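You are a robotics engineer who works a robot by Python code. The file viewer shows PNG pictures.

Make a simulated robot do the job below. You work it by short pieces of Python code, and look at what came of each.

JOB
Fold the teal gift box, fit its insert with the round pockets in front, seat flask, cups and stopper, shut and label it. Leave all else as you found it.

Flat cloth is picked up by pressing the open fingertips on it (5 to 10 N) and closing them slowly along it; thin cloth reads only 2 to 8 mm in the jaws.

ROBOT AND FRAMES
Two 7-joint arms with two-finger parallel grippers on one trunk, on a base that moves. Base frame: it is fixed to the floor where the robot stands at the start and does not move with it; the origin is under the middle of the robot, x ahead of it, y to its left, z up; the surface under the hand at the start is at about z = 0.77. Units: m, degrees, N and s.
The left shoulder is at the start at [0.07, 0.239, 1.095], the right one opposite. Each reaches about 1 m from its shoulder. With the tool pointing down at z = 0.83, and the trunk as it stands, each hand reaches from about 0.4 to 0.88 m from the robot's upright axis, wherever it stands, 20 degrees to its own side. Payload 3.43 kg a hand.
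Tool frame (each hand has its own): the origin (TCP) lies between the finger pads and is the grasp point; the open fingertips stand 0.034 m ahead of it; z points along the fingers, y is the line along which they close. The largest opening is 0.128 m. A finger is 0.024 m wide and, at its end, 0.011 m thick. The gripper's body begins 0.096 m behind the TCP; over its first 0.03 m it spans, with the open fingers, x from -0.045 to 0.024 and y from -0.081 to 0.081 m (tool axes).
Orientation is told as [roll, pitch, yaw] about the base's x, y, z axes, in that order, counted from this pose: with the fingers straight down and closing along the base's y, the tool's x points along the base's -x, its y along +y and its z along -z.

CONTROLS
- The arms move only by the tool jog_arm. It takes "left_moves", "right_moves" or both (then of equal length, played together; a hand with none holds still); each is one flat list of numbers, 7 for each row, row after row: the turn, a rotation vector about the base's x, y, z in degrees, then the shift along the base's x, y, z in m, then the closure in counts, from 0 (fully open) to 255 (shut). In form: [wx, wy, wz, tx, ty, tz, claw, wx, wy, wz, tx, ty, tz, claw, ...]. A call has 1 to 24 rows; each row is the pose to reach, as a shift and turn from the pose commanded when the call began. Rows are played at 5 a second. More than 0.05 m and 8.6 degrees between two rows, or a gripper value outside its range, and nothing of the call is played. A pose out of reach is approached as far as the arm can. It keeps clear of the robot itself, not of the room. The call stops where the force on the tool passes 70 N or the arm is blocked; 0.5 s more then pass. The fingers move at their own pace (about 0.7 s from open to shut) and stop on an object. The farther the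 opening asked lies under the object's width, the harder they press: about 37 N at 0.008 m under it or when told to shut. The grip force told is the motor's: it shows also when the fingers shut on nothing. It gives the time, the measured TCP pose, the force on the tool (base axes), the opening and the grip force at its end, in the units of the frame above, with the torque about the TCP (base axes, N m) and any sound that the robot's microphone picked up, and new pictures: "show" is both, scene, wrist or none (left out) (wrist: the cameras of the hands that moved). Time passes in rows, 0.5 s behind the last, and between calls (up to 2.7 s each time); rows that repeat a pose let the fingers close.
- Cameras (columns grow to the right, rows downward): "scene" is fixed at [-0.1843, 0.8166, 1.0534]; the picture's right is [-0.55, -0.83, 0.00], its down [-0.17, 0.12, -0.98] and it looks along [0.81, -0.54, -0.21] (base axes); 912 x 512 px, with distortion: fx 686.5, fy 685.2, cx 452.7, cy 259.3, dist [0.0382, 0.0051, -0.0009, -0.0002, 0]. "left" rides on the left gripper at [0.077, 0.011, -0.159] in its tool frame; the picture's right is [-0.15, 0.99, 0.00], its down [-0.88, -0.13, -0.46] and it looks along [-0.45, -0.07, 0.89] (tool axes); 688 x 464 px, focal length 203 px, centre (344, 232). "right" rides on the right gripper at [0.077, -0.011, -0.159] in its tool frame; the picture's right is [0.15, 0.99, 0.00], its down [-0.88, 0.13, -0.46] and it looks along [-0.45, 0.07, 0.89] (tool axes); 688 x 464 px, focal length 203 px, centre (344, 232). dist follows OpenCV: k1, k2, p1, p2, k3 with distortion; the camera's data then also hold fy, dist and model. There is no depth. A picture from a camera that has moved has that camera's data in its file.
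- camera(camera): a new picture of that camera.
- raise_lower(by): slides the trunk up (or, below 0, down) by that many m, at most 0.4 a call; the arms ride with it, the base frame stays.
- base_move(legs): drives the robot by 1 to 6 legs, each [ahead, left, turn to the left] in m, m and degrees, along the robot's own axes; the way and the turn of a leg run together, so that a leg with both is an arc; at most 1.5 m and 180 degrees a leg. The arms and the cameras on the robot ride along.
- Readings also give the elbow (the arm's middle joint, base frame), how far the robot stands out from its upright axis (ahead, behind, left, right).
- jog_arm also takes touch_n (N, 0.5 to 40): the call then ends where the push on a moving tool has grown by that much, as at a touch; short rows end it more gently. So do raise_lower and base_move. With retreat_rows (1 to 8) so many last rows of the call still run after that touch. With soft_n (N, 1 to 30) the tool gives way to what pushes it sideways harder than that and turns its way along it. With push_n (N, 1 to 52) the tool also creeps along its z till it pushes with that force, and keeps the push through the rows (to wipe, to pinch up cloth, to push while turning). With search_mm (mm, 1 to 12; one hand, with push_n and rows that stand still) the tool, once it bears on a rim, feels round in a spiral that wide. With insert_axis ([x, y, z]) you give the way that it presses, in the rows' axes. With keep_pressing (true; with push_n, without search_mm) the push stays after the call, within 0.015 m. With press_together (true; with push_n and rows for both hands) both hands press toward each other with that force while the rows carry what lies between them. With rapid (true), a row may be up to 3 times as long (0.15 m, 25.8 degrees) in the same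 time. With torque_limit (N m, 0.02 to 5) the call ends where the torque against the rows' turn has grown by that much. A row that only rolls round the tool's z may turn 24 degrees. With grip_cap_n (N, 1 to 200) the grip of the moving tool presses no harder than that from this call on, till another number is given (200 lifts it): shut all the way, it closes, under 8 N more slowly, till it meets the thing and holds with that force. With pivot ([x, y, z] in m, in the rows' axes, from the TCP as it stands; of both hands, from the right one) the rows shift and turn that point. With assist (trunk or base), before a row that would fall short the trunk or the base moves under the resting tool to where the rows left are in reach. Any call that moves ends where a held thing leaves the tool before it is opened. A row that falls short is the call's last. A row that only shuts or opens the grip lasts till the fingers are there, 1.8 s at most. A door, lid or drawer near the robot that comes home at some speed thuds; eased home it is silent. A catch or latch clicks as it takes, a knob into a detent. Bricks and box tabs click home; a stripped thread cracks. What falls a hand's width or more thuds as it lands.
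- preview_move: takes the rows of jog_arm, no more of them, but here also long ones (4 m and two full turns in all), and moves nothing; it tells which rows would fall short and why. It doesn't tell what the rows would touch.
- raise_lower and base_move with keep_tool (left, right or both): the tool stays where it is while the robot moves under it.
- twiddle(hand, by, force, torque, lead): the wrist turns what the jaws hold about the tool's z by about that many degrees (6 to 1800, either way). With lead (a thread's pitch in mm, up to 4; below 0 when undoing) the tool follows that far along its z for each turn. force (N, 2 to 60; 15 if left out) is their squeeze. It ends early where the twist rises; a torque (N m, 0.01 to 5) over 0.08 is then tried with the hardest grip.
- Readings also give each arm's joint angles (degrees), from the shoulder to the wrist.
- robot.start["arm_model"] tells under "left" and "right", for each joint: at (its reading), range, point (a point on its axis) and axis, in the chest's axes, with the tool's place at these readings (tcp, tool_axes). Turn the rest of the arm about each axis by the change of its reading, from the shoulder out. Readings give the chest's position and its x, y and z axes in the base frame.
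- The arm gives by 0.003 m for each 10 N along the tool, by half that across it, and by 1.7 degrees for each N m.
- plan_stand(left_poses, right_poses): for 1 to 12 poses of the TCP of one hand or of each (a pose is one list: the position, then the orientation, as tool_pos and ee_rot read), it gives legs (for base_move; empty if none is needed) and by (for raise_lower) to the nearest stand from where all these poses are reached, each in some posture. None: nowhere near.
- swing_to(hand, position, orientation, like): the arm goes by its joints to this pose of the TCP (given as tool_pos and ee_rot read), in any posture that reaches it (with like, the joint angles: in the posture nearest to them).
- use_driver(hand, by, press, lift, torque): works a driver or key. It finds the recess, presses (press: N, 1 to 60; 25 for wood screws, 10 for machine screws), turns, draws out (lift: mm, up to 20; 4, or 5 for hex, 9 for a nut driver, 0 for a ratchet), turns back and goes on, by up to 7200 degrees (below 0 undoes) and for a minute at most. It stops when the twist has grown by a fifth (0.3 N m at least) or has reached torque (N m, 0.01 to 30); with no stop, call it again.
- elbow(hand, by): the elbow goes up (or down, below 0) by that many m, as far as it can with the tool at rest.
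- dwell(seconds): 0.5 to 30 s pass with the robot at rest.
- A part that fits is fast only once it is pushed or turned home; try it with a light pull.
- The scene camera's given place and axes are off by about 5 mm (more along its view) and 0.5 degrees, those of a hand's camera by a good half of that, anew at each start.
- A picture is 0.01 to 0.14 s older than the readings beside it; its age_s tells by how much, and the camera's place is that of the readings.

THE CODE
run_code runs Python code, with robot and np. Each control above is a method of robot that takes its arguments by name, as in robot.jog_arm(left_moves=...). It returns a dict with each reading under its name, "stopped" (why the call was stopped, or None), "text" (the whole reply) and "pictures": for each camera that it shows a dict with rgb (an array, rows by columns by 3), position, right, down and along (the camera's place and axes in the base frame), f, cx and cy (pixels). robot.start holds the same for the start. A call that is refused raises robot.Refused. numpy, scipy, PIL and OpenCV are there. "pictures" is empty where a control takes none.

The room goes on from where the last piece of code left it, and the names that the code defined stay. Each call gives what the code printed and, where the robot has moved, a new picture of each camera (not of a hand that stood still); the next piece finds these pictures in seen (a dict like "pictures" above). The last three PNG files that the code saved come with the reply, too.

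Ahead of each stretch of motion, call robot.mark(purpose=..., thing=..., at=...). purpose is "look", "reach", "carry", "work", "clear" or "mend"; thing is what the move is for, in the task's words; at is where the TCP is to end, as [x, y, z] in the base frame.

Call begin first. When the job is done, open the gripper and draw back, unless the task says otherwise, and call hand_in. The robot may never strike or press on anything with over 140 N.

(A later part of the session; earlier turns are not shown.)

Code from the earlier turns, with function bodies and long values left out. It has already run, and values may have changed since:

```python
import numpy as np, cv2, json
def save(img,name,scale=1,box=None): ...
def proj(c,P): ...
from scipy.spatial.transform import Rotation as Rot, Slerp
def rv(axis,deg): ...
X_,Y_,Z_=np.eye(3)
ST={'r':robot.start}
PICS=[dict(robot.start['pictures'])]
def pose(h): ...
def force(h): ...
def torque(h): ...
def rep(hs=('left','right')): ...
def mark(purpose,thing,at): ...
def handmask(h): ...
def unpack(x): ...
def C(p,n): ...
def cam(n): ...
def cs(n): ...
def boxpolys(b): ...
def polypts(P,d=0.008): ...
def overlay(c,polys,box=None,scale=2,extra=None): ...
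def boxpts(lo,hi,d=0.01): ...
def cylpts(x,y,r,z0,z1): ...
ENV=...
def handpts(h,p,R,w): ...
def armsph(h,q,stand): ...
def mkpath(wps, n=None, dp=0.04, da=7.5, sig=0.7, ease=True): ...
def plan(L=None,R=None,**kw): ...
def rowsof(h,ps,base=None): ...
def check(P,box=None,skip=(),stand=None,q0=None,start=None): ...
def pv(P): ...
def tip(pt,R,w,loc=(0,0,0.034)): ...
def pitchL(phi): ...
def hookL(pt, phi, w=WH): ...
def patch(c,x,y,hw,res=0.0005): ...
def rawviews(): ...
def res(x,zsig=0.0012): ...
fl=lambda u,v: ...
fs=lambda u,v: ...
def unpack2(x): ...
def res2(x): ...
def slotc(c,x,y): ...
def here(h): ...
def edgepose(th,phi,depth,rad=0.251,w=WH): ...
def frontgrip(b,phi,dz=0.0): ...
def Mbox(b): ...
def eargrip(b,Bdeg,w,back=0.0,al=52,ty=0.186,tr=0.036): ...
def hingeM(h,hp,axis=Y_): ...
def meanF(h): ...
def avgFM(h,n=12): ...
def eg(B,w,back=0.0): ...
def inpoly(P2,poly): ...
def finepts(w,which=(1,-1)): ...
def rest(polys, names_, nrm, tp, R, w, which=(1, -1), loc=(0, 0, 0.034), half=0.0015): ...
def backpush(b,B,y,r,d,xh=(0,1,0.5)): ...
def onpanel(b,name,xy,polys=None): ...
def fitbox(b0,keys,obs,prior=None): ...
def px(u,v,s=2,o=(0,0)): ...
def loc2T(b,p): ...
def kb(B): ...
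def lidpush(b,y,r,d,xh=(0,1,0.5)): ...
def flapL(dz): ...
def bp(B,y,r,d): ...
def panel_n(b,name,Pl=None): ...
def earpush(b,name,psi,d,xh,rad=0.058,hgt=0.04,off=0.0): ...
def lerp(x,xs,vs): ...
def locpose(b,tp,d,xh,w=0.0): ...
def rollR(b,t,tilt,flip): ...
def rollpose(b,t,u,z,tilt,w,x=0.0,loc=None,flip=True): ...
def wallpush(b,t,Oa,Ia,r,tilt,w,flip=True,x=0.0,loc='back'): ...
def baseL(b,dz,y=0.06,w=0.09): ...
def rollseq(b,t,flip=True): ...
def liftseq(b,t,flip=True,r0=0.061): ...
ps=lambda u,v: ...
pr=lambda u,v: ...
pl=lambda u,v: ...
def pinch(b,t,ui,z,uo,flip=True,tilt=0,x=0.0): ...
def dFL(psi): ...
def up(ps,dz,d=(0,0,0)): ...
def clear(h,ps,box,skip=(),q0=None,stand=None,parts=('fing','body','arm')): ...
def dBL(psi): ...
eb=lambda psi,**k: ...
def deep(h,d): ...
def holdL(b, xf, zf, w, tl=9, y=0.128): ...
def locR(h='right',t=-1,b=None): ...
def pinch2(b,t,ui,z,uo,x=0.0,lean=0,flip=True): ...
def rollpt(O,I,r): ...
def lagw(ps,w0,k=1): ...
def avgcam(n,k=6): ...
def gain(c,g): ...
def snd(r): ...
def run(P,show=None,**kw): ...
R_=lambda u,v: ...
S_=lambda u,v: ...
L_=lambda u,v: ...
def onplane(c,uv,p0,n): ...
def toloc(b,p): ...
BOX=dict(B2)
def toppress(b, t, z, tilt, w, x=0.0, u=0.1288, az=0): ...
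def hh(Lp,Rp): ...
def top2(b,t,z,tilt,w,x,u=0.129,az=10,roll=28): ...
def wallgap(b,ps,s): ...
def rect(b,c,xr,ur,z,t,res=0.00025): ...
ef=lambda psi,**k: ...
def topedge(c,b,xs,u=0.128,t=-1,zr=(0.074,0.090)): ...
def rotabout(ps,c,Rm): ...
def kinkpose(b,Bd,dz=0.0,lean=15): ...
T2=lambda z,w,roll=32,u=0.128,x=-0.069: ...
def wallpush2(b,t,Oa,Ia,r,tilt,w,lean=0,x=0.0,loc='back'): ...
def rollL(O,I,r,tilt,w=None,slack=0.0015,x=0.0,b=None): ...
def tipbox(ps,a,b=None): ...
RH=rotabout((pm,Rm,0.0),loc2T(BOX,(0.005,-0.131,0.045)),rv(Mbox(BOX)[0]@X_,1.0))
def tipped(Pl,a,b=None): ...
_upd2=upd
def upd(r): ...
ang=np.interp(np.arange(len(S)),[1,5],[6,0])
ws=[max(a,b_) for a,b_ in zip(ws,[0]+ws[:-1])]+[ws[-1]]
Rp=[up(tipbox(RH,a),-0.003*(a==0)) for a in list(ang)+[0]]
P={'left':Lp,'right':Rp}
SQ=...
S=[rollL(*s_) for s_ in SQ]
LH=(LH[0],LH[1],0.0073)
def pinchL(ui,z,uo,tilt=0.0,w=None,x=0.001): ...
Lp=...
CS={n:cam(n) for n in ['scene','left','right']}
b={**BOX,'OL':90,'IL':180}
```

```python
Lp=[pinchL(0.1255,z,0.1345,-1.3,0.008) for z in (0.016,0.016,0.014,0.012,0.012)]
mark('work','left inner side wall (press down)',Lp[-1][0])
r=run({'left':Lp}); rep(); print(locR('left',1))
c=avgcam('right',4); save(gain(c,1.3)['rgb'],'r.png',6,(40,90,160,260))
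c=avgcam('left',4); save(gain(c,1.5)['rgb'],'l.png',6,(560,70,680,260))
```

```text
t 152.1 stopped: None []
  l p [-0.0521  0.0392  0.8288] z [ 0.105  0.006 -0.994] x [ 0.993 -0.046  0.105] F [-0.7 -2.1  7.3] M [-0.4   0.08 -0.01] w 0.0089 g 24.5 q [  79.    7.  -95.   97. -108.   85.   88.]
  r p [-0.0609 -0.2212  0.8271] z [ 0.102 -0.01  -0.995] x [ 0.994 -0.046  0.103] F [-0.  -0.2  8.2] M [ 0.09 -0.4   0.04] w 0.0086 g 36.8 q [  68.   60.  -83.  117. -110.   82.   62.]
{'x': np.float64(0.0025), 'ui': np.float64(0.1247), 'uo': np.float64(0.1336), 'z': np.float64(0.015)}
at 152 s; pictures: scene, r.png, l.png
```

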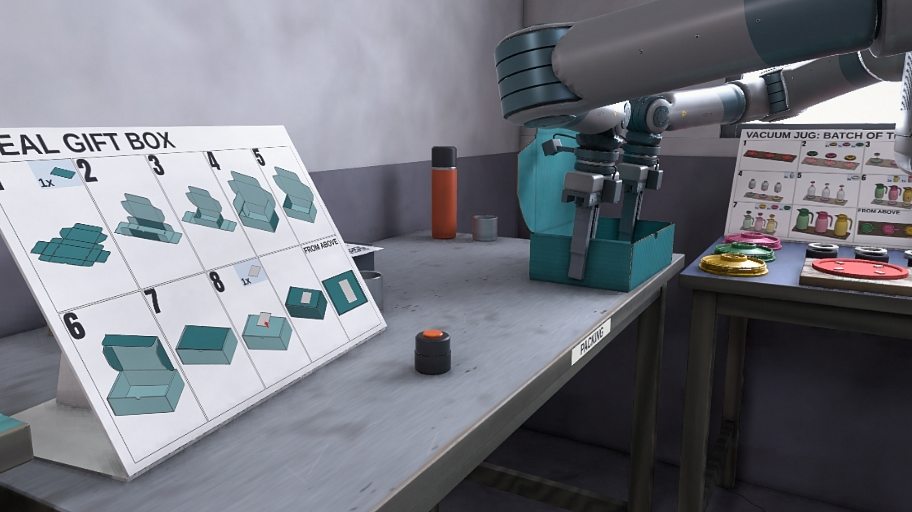

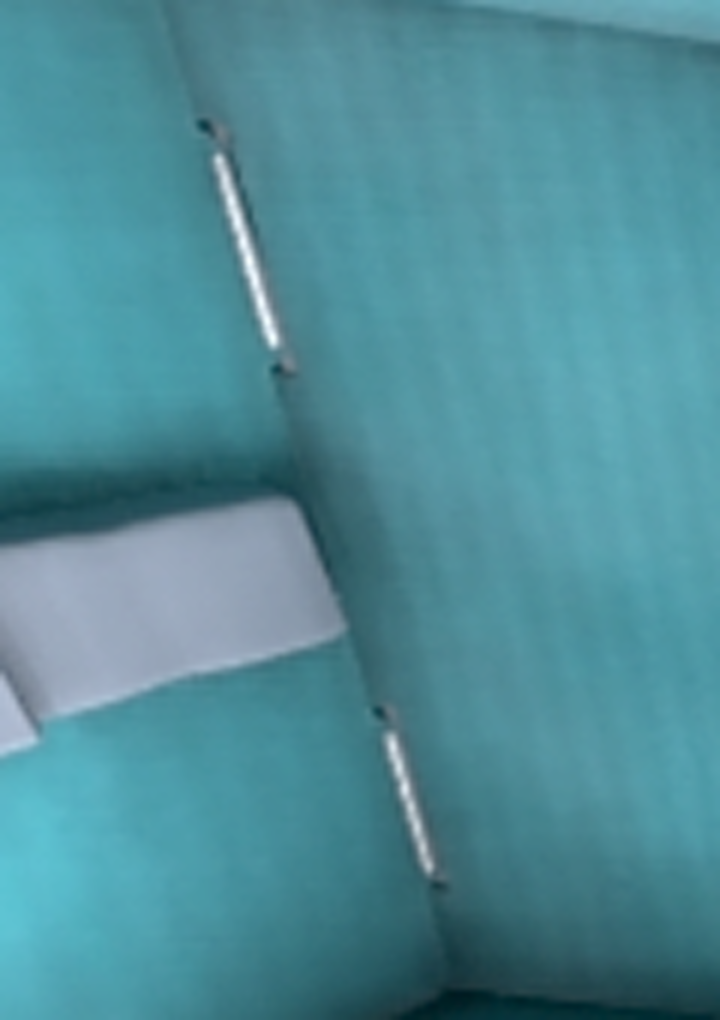

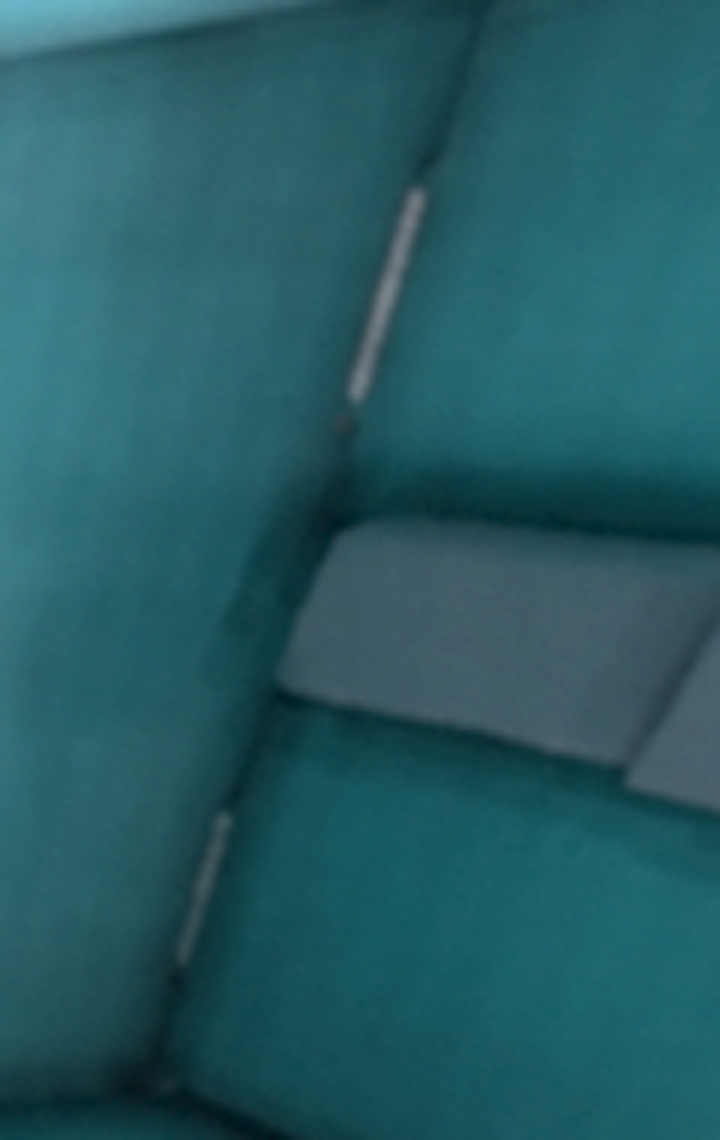

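```python
p,R,w=here('left')
r=run({'left':[(p,R,0.0)]*4},grip_cap_n=4); rep(); print(locR('left',1))
c=avgcam('right',4); save(gain(c,1.3)['rgb'],'r.png',6,(40,90,160,260))
```

```text
> left_mean force: [-0.58, -2.43, 8.36]
  > right_mean force: [0.56, 0.34, 9.07]
t 153.1 stopped: None []
  l p [-0.0521  0.0392  0.8288] z [ 0.105  0.006 -0.994] x [ 0.993 -0.046  0.105] F [-1.8 -0.8  8.1] M [-0.4   0.34 -0.11] w 0.0089 g 25.3 q [  79.    7.  -95.   97. -108.   85.   88.]
  r p [-0.0609 -0.2212  0.827 ] z [ 0.102 -0.01  -0.995] x [ 0.994 -0.046  0.103] F [-0.6  0.2  9.4] M [ 0.03 -0.42  0.04] w 0.0086 g 37.1 q [  68.   60.  -83.  117. -110.   82.   62.]
{'x': np.float64(0.0025), 'ui': np.float64(0.1247), 'uo': np.float64(0.1336), 'z': np.float64(0.015)}
at 153 s; pictures: scene, r.png
```

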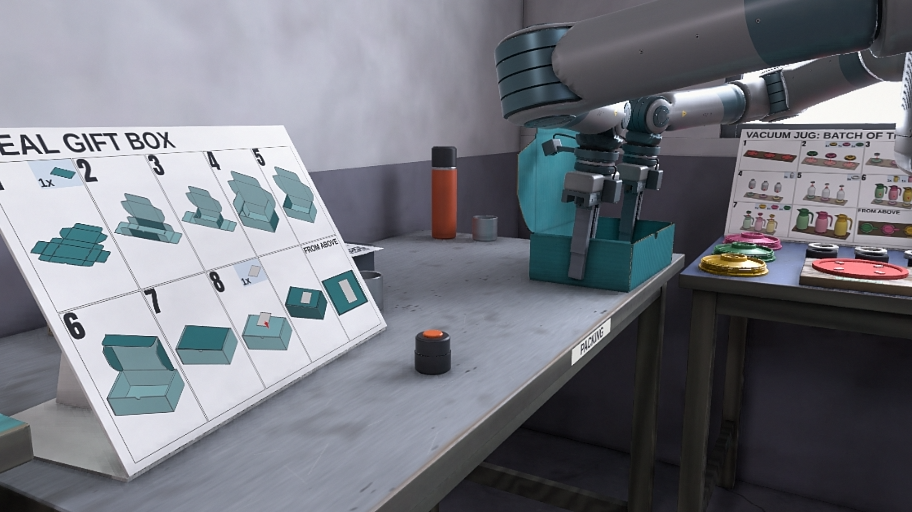

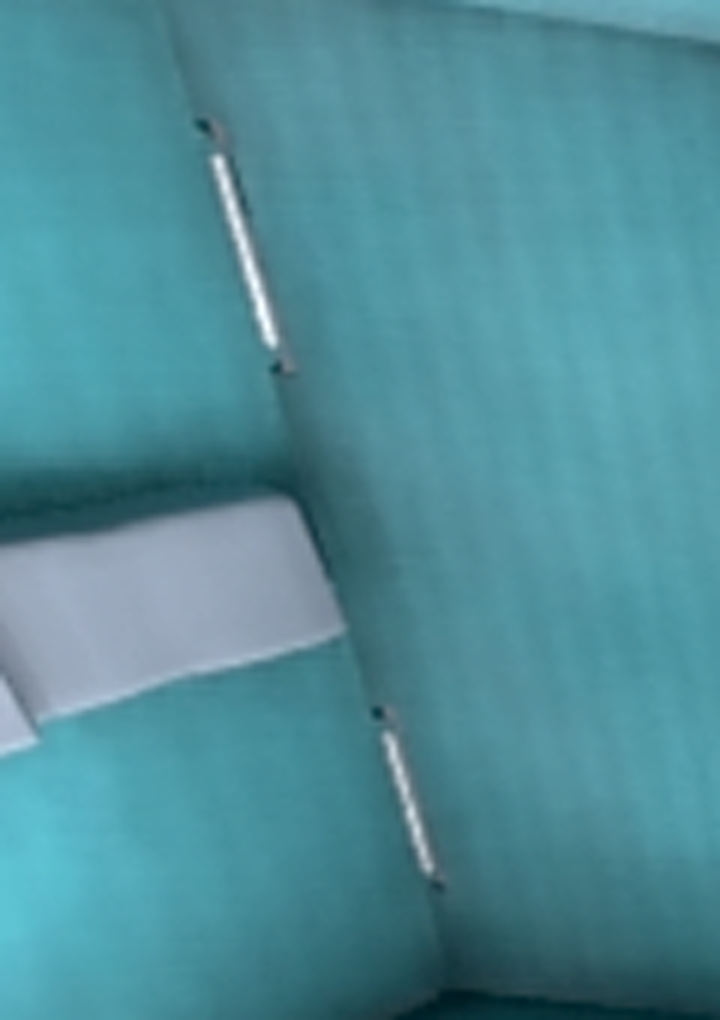

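```python
p,R,w=here('left'); p=p+Z_*0.003
r=run({'left':[(p,R,0.011)]*2+[(p,R,0.0)]*4},grip_cap_n=9); rep(); print(locR('left',1))
c=avgcam('right',4); save(gain(c,1.3)['rgb'],'r.png',6,(40,90,160,260))
```

```text
> left_mean force: [0.78, -1.31, 0.17]
  > right_mean force: [-0.19, 0.54, 9.44]
t 154.7 stopped: None []
  l p [-0.052   0.0398  0.8273] z [ 0.107  0.007 -0.994] x [ 0.993 -0.048  0.106] F [-0.3 -2.8 -0.8] M [-0.37 -0.08  0.01] w 0.009 g 22.9 q [  79.    7.  -96.   97. -108.   85.   88.]
  r p [-0.0609 -0.2209  0.8268] z [ 0.104 -0.005 -0.995] x [ 0.993 -0.048  0.105] F [0.2 1.2 8.7] M [ 0.08 -0.18 -0.03] w 0.0086 g 37.0 q [  68.   60.  -83.  118. -111.   82.   62.]
{'x': np.float64(0.0026), 'ui': np.float64(0.1252), 'uo': np.float64(0.1342), 'z': np.float64(0.0135)}
at 155 s; pictures: scene, r.png
```

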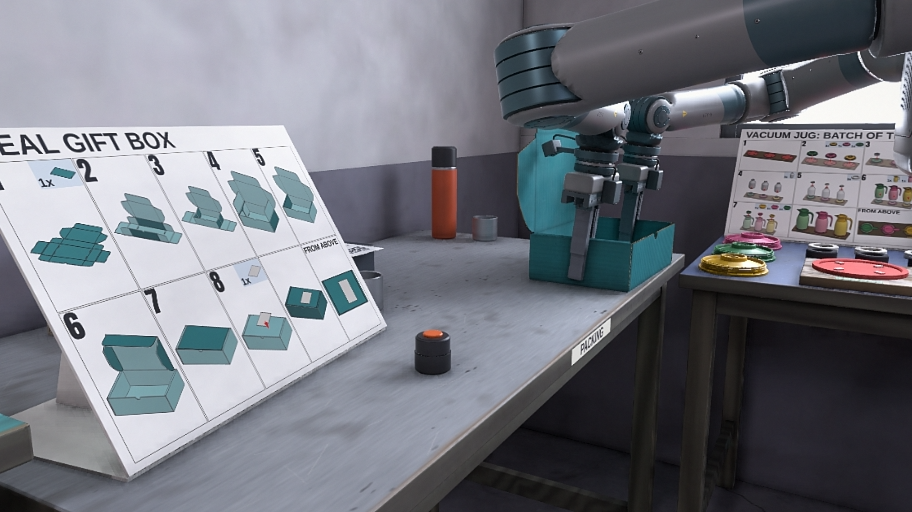

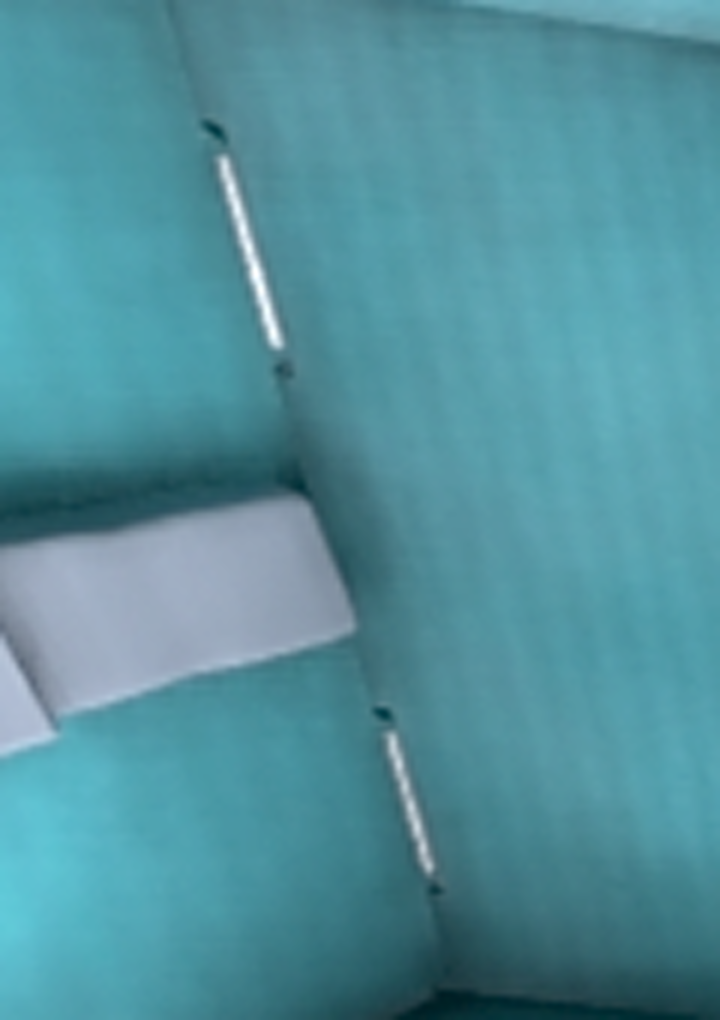

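```python
BOX.update(OL=90,IL=180,y=BOX['y']-0.0012)
print(locR('left',1),locR('right',-1))
def TR(z,w,roll=32,u=0.1275,x=-0.069,tilt=64,az=15): return top2(BOX,1,z,tilt,w,x,az=az,roll=roll,u=u)[0]
sR=top2(BOX,1,0.08,64,0.03,-0.069,az=15,roll=32)[1]
print(sR,TR(0.088,0.038)[1].round(2),wallgap(BOX,TR(0.082,0.038),sR),wallgap(BOX,TR(0.082,0.021),sR))
p,R=pose('right'); o0=(p,R,0.024)
Rg=TR(0.1,0.03)[1]; sl=Slerp([0,1],Rot.from_matrix([R,Rg]))
wps=[o0,(p+Z_*0.075,R,0.024),tip(loc2T(BOX,(-0.015,-0.115,0.112)),sl(0.2).as_matrix(),0.024),tip(loc2T(BOX,(-0.07,-0.03,0.115)),sl(0.75).as_matrix(),0.03),TR(0.102,0.038,u=0.06,x=-0.074),TR(0.095,0.038,u=0.115),TR(0.088,0.038)]
P={'right':[(p,R,0.016),o0]+mkpath(wps,sig=0.5)}
check(P,box=BOX,skip=()); pv(P)
```

```text
{'x': np.float64(0.0026), 'ui': np.float64(0.1264), 'uo': np.float64(0.1354), 'z': np.float64(0.0135)} {'x': np.float64(0.0055), 'ui': np.float64(0.126), 'uo': np.float64(0.1346), 'z': np.float64(0.013)}
1.0 [[-0.39  0.88  0.27]
 [ 0.51 -0.03  0.86]
 [ 0.76  0.48 -0.44]] [-0.1024  0.1273  0.0639] [-0.0875  0.1274  0.072 ]
rows 23 ik {'right': array([0.   , 0.002])} q {'right': array([  50.,   62.,  -83.,  134., -127.,   18.,  -27.])}
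  near: r-fing-b_OR 0.004@0, r-fing-b_IR 0.006@0, r-fing-b_BR 0.007@0, r-fing-b_FR 0.007@0, r-body-b_DR 0.008@0, r-fing-b_IL 0.008@22, r-body-b_lid 0.009@0, r-fing-b_OL 0.011@22, r-fing-b_base 0.011@0, r-body-b_tuck 0.012@3, r-fing-b_FL 0.013@22, r-fing-table 0.013@0, r-fing-b_F 0.014@22, lbody-r-fing 0.017@21, lbody-r-body 0.021@22, r-body-b_F 0.034@22
every row is in reach
at 155 s; pictures: scene
```

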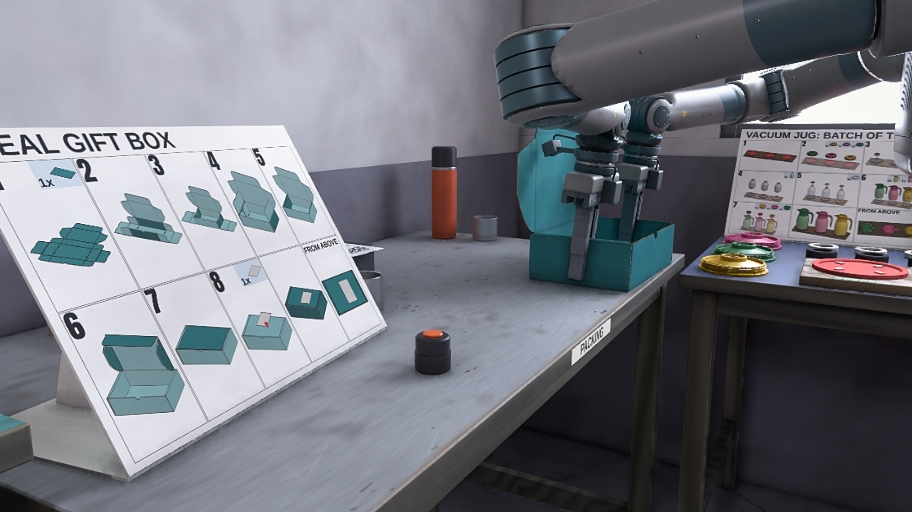

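```python
mark('reach','top of the left side wall',P['right'][-1][0])
r=run(P); rep(); print(locR('left',1))
p,R=pose('right'); print(toloc(BOX,p+R@np.array([-0.012,sR*0.019,0.034])))
CS={n:cam(n) for n in ['scene','left','right']}
save(overlay(CS['scene'],boxpolys(BOX),(470,120,760,340),4),'s.png')
save(overlay(CS['right'],boxpolys(BOX),(220,140,480,320),5),'r.png')
save(gain(CS['left'],1.5)['rgb'],'l.png',3,(300,40,688,330))
```

```text
t 160.6 stopped: None []
  l p [-0.0514  0.0388  0.8282] z [ 0.103  0.007 -0.995] x [ 0.993 -0.049  0.103] F [-0.7  0.6  1. ] M [-0.34 -0.13 -0.05] w 0.009 g 23.1 q [  79.    7.  -96.   97. -108.   85.   88.]
  r p [-0.1485  0.0186  0.8814] z [ 0.275  0.856 -0.438] x [-0.392  0.516  0.762] F [0.8 0.6 0.1] M [ 0.02 -0.01  0.  ] w 0.0377 g 0.1 q [  50.   62.  -82.  134. -127.   19.  -28.]
{'x': np.float64(0.0031), 'ui': np.float64(0.1255), 'uo': np.float64(0.1345), 'z': np.float64(0.0144)}
[-0.0667  0.1286  0.0865]
at 161 s; pictures: scene, right, s.png, r.png, l.png
```

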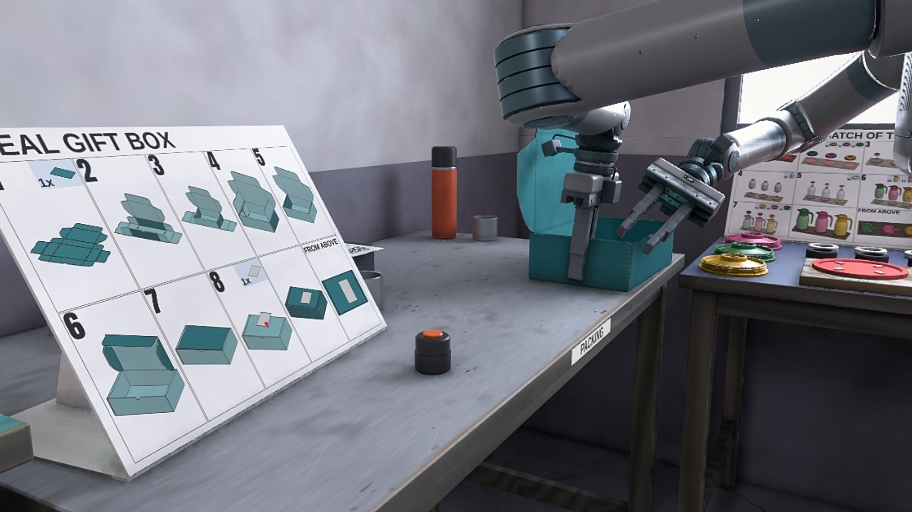

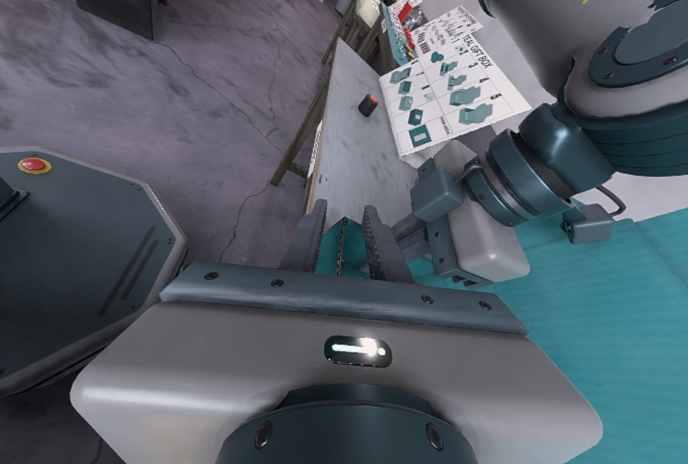

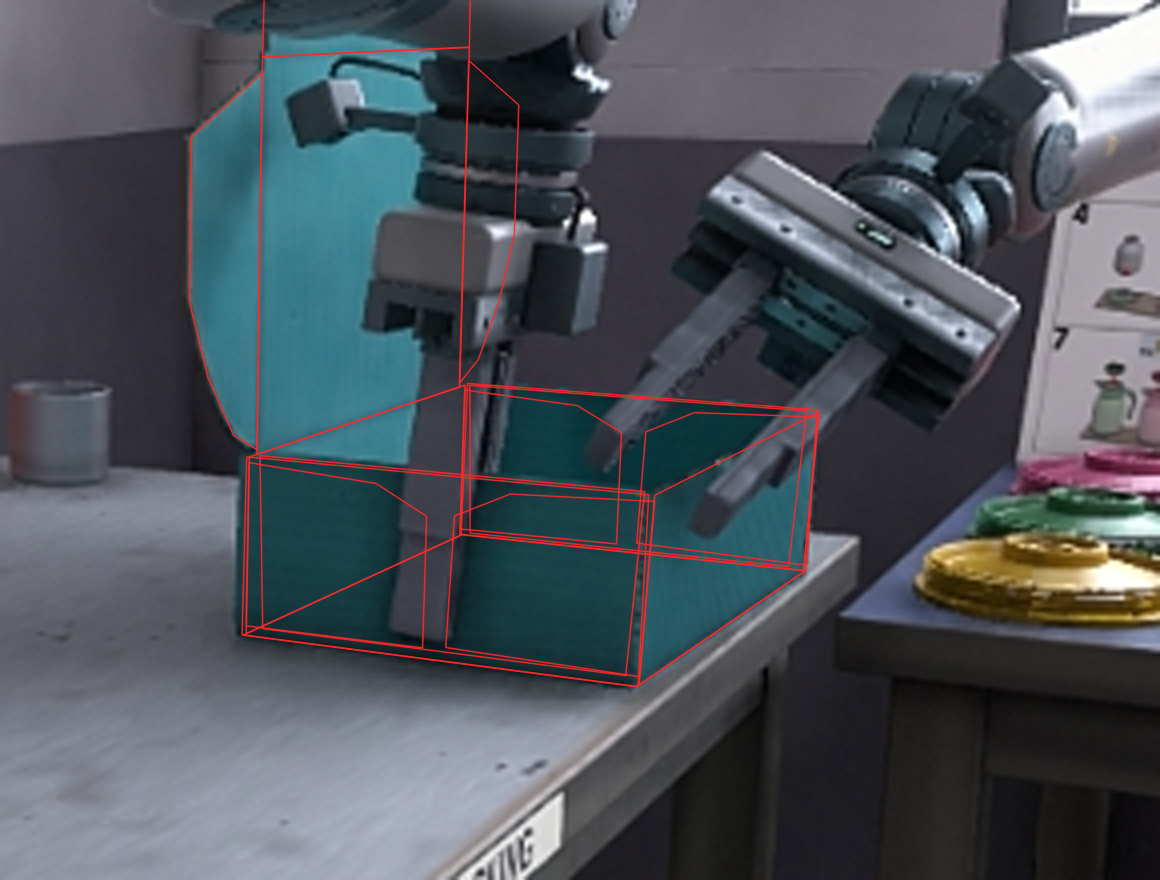

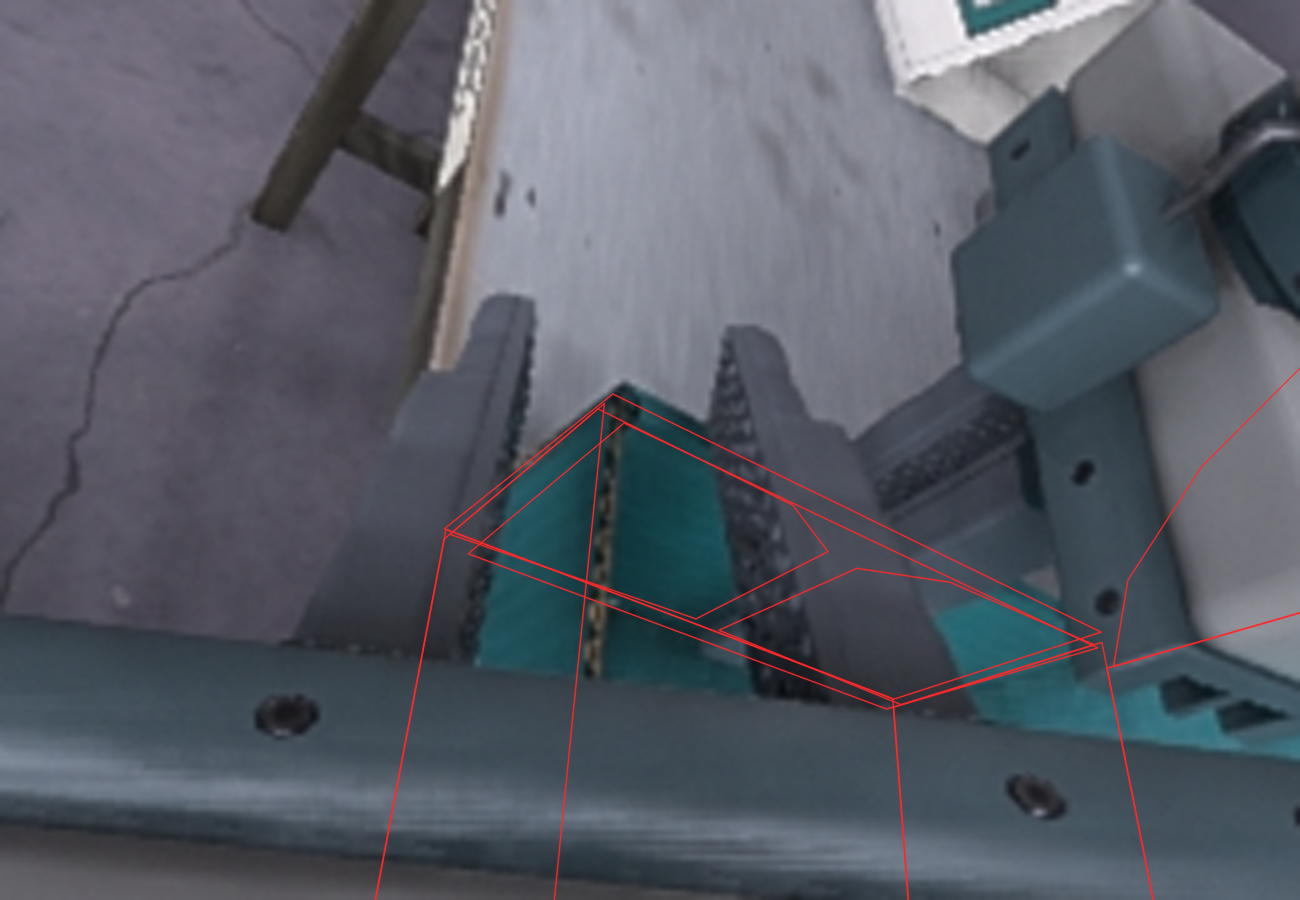

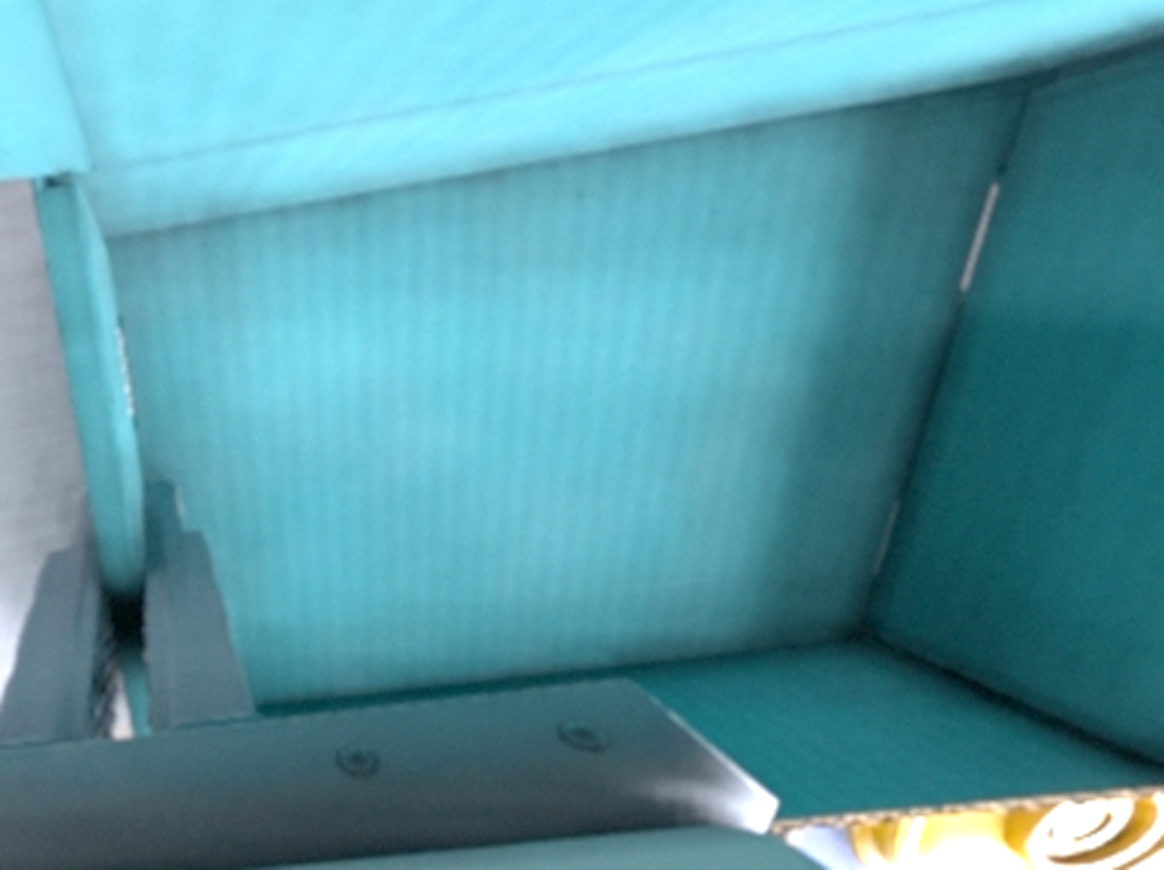

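```python
Rs=[TR(z,w_,u=0.127) for z,w_ in ((0.084,0.036),(0.079,0.031),(0.073,0.026),(0.066,0.023),(0.060,0.022),(0.056,0.022),(0.056,0.022))]
p,R,w=here('left')
Ls=[(p-Z_*d,R,0.0) for d in (0,0.002,0.005,0.008,0.011,0.012,0.012)]
mark('work','top of the left side wall (press down)',Rs[0][0])
r=run({'left':Ls,'right':Rs}); rep()
p,R=pose('right'); print(toloc(BOX,p+R@np.array([-0.012,sR*ST['r']['right_gripper_width']/2,0.034])))
F,M=force('right'),torque('right'); print('contact',toloc(BOX,p+np.array([-M[1]/F[2],M[0]/F[2],0])))
```

```text
off right [-0.004   0.0005  0.0196]
  > heard: click, click
t 162.5 stopped: None [('heard', 'click, click')]
  l p [-0.0514  0.0403  0.8196] z [ 0.112  0.005 -0.994] x [ 0.993 -0.048  0.111] F [ 1.7 -0.7  8.8] M [-0.37  0.03 -0.02] w 0.0094 g 8.4 q [  78.    7.  -96.   96. -109.   84.   87.]
  r p [-0.1477  0.0173  0.8744] z [ 0.291  0.88  -0.375] x [-0.437  0.471  0.766] F [-9.1 -4.2 47. ] M [ 1.03 -1.03  0.09] w 0.0243 g 8.1 q [  48.   62.  -84.  131. -128.   12.  -32.]
[-0.0712  0.1284  0.0788]
contact [-0.0747  0.1266  0.0944]
at 163 s; pictures: scene, right, left
```

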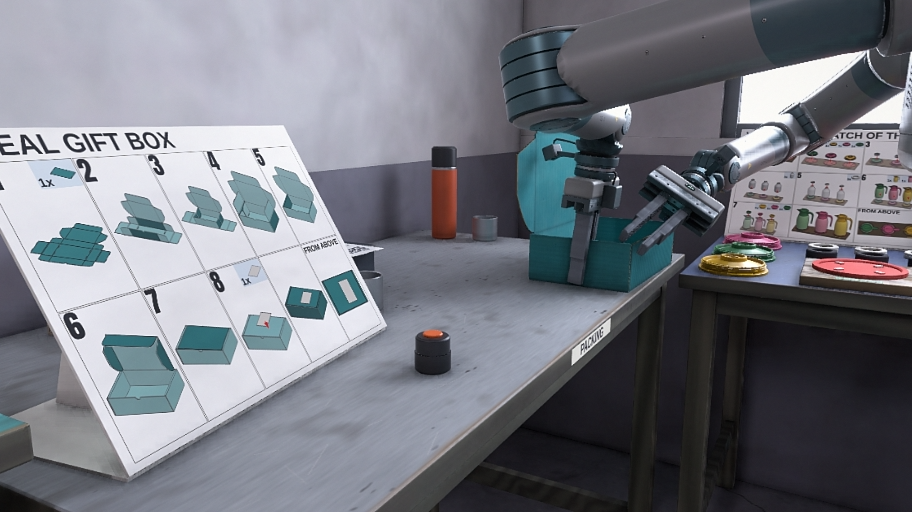

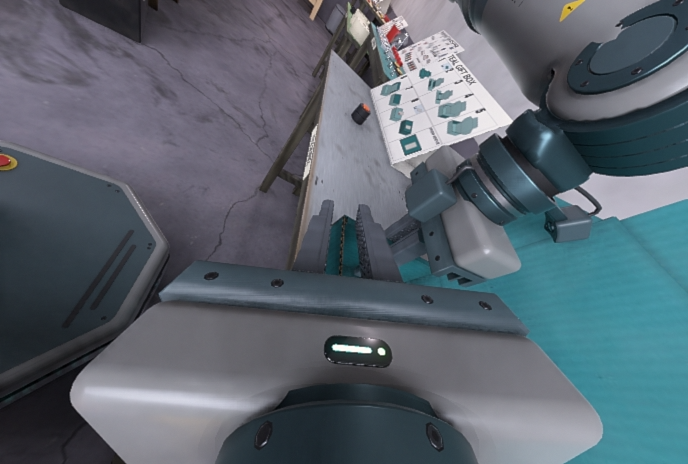

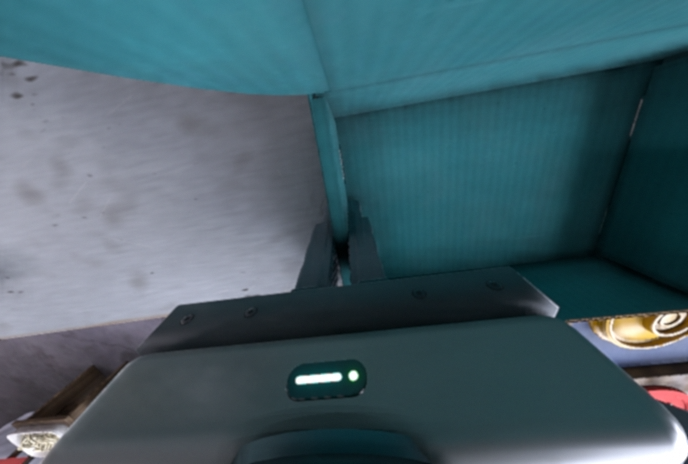

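```python
print(len(PICS))
for i,p_ in enumerate(PICS):
    print(i,type(p_), list(p_.keys())[:6] if isinstance(p_,dict) else '')
for k,v in ENV.items(): print(k,v.min(0).round(3),v.max(0).round(3))
```

```text
6
0 <class 'dict'> ['scene', 'right', 'left']
1 <class 'dict'> ['left', 'right']
2 <class 'dict'> ['scene', 'right', 'left']
3 <class 'dict'> ['right', 'left']
4 <class 'dict'> ['right']
5 <class 'dict'> ['left', 'right']
card [0.058 0.4   0.778] [0.245 0.835 1.051]
disp [0.205 0.225 0.778] [0.34  0.345 0.859]
cupL [0.143 0.309 0.778] [0.201 0.367 0.841]
cupR [ 0.254 -0.307  0.778] [ 0.312 -0.249  0.841]
flask [ 0.346 -0.288  0.778] [ 0.41  -0.224  1.006]
stop [-0.054  0.479  0.778] [-0.012  0.521  0.826]
wall [ 0.485 -0.6    0.706] [0.49  0.9   1.406]
blue [-0.9   -0.8    0.706] [-0.165 -0.235  0.786]
card2 [-0.7  -0.82  0.76] [-0.17 -0.7   1.04]
at 163 s; pictures: none, as the robot has not moved
```

```python
crops=[]
for i,p_ in enumerate(PICS):
    for n in ('left','right'):
        if n in p_:
            c=C(p_[n],n); P3=np.array([0.39,0.52,0.81]); d=(P3-c['position'])@c['along']; uv=proj(c,P3)
            ok=d>0 and 0<uv[0]<688 and 0<uv[1]<464
            print(i,n,np.round(c['position'],2),uv.round(0),ok)
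            if ok:
                u,v=int(np.clip(uv[0],70,618)),int(np.clip(uv[1],60,404)); im=cv2.resize(c['rgb'][v-60:v+60,u-70:u+70],None,fx=4,fy=4,interpolation=cv2.INTER_CUBIC).copy(); cv2.putText(im,f'{i}{n}',(5,25),0,0.8,(255,0,0),2); crops.append(im)
while len(crops)%3: crops.append(crops[0]*0)
save(np.vstack([np.hstack(crops[i:i+3]) for i in range(0,len(crops),3)]),'a.png')
save(cam('scene')['rgb'],'s.png',3,(0,110,480,500))
```

```text
0 left [-0.08  0.32  1.14] [558. 271.] True
0 right [-0.24 -0.14  1.08] [757. 335.] False
1 left [-0.08  0.32  1.24] [521. 247.] True
1 right [-0.24 -0.14  1.18] [685. 299.] True
2 left [-0.12  0.36  1.24] [420. 311.] True
2 right [-0.04 -0.12  1.18] [545. 338.] True
3 left [-0.3  -0.    0.93] [262. 298.] True
3 right [ 0.07 -0.06  1.  ] [683. 426.] True
4 right [ 0.07 -0.06  0.99] [690. 431.] False
5 left [-0.3  -0.    0.93] [262. 297.] True
5 right [ 0.07 -0.06  0.99] [689. 430.] False
at 163 s; pictures: a.png, s.png
```

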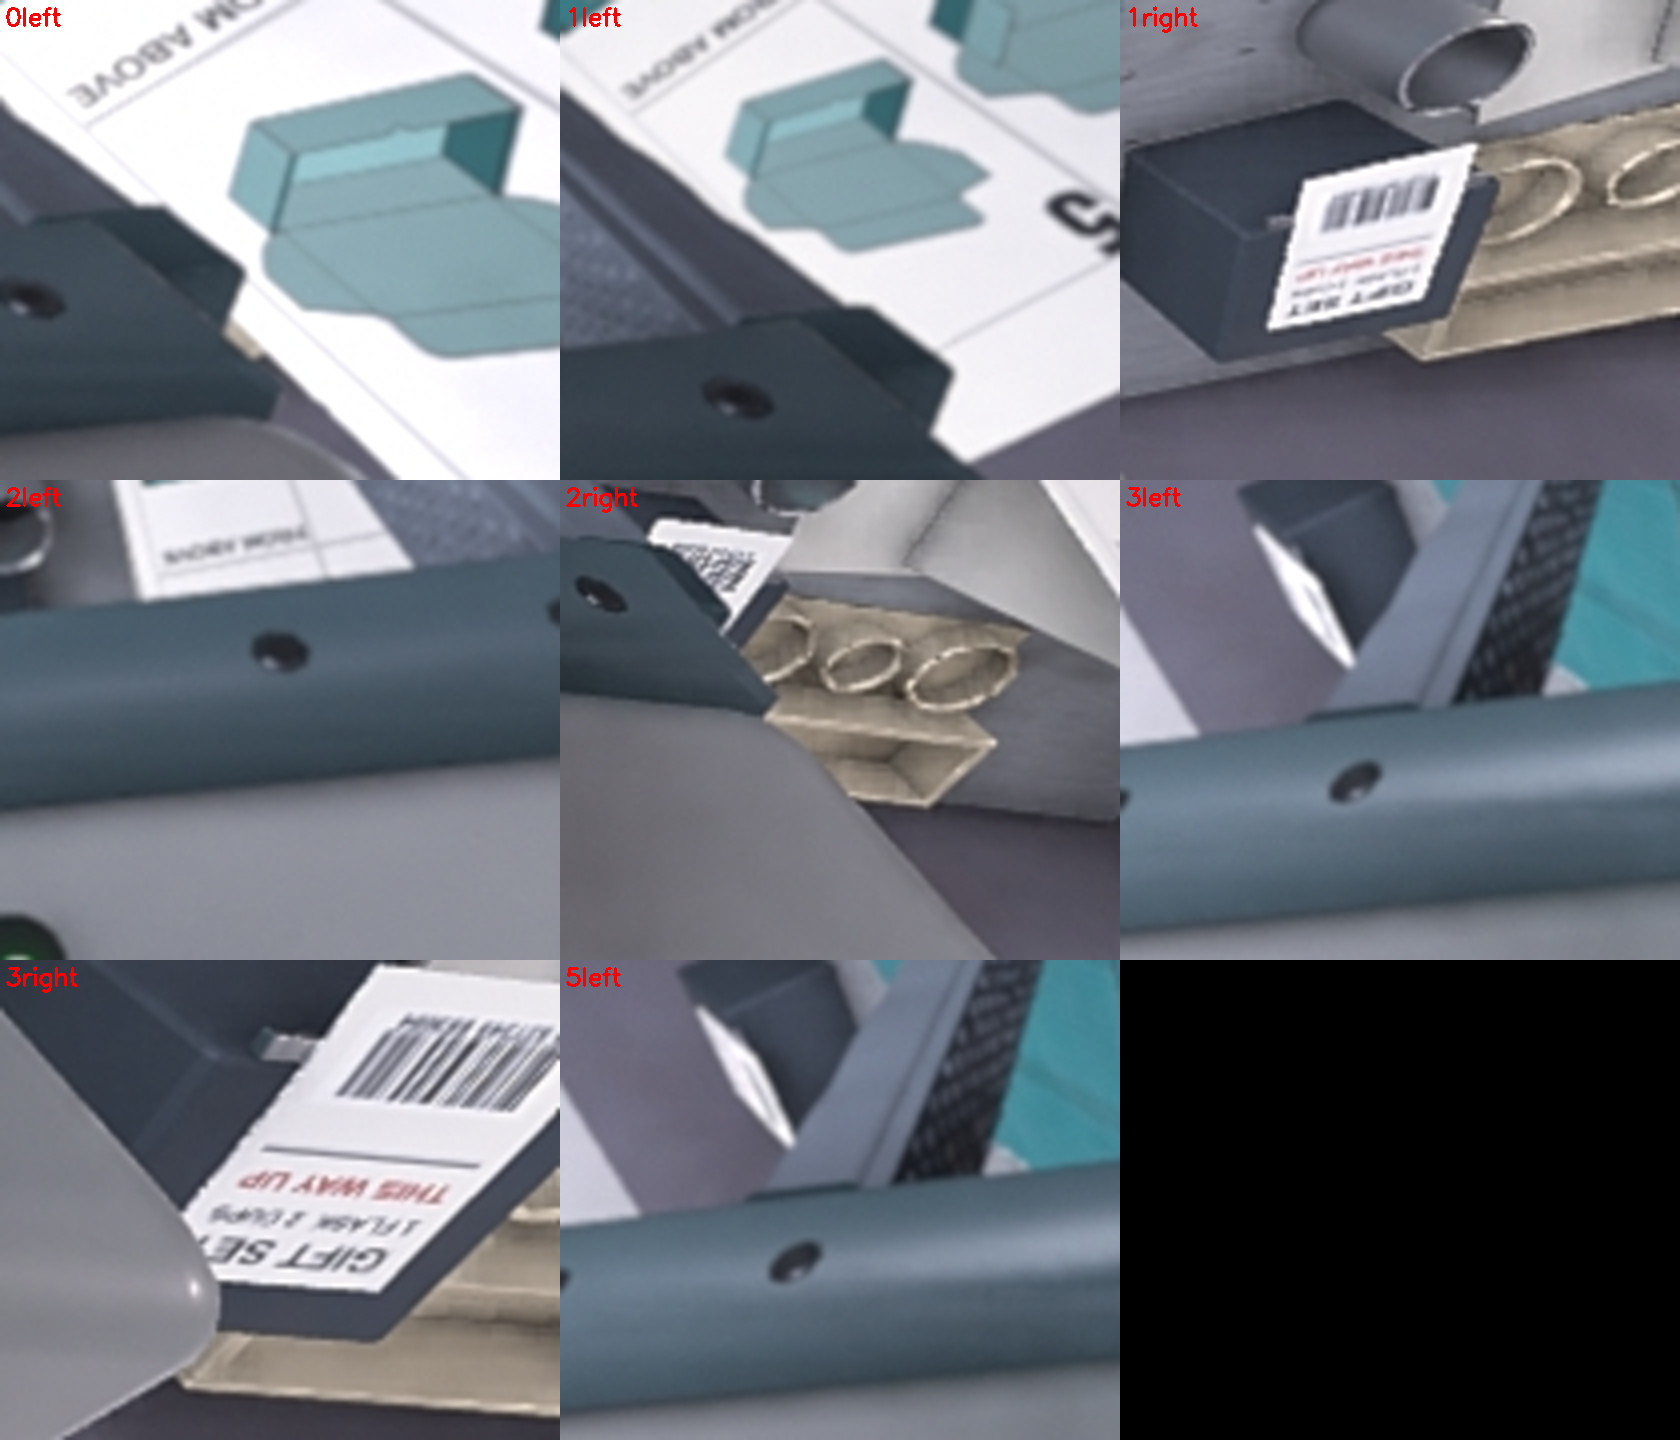

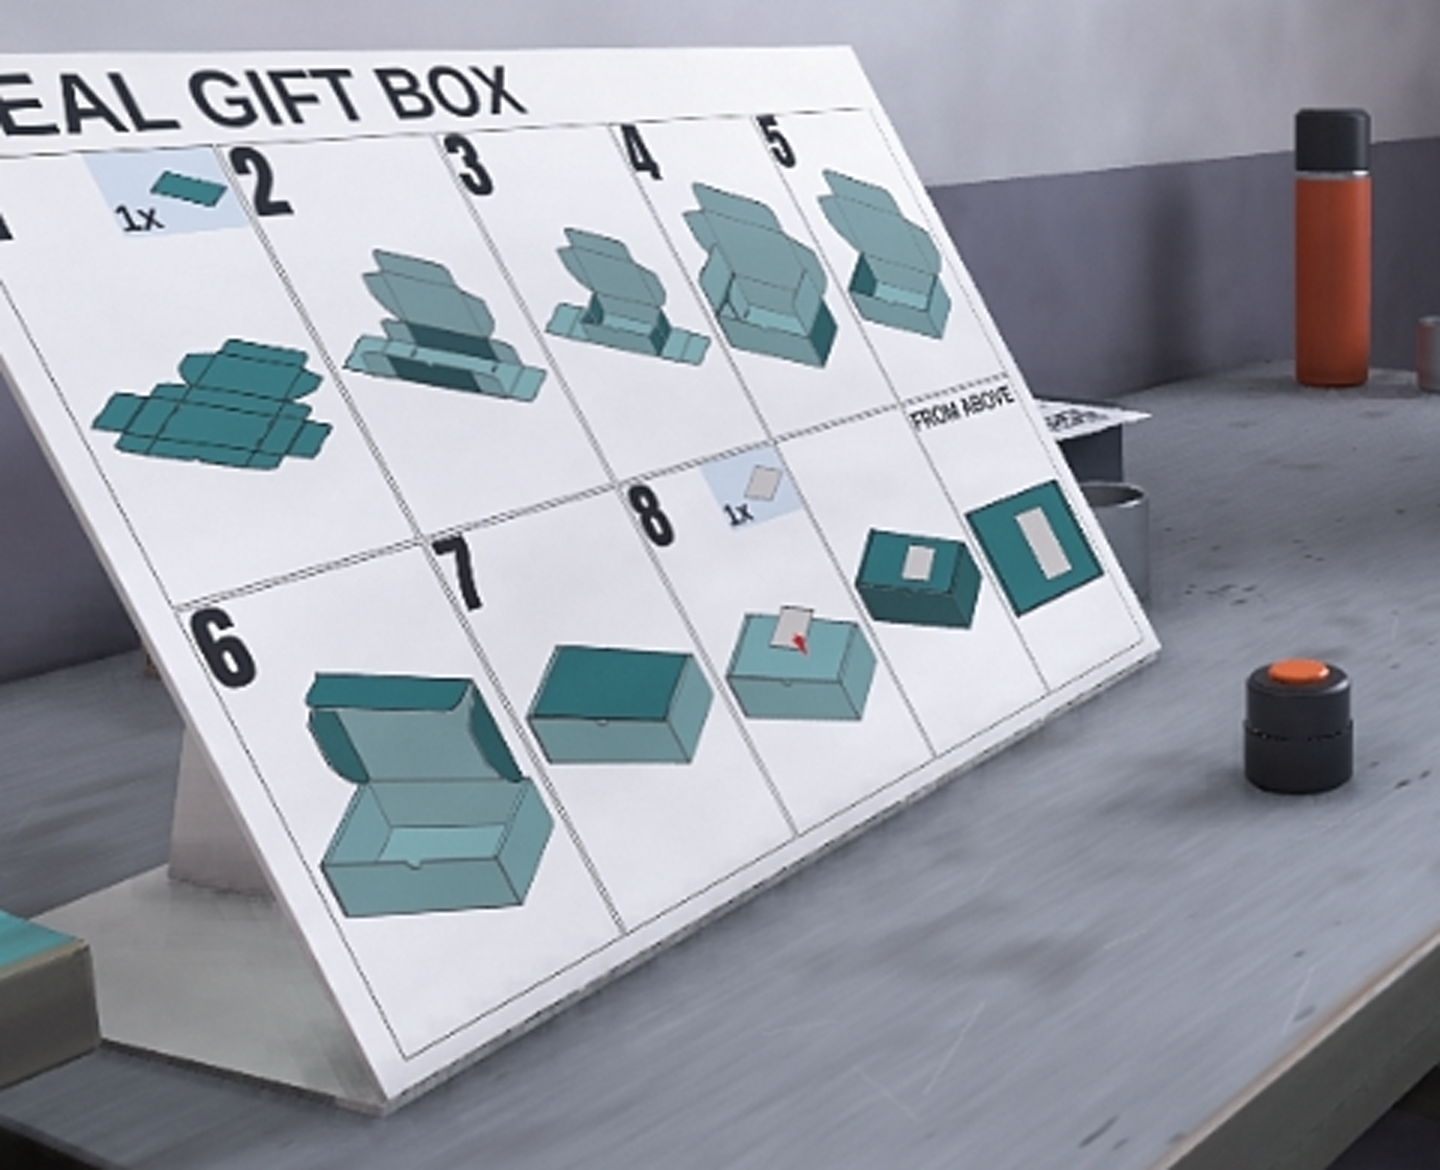

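```python
c2=C(PICS[2]['right'],'right'); c1=C(PICS[1]['right'],'right'); c3=C(PICS[3]['right'],'right')
save(c2['rgb'],'a.png',12,(510,290,610,370))
save(c1['rgb'],'b.png',12,(620,240,688,340))
save(c3['rgb'],'c.png',10,(600,340,688,464))
```

```text
at 163 s; pictures: a.png, b.png, c.png
```

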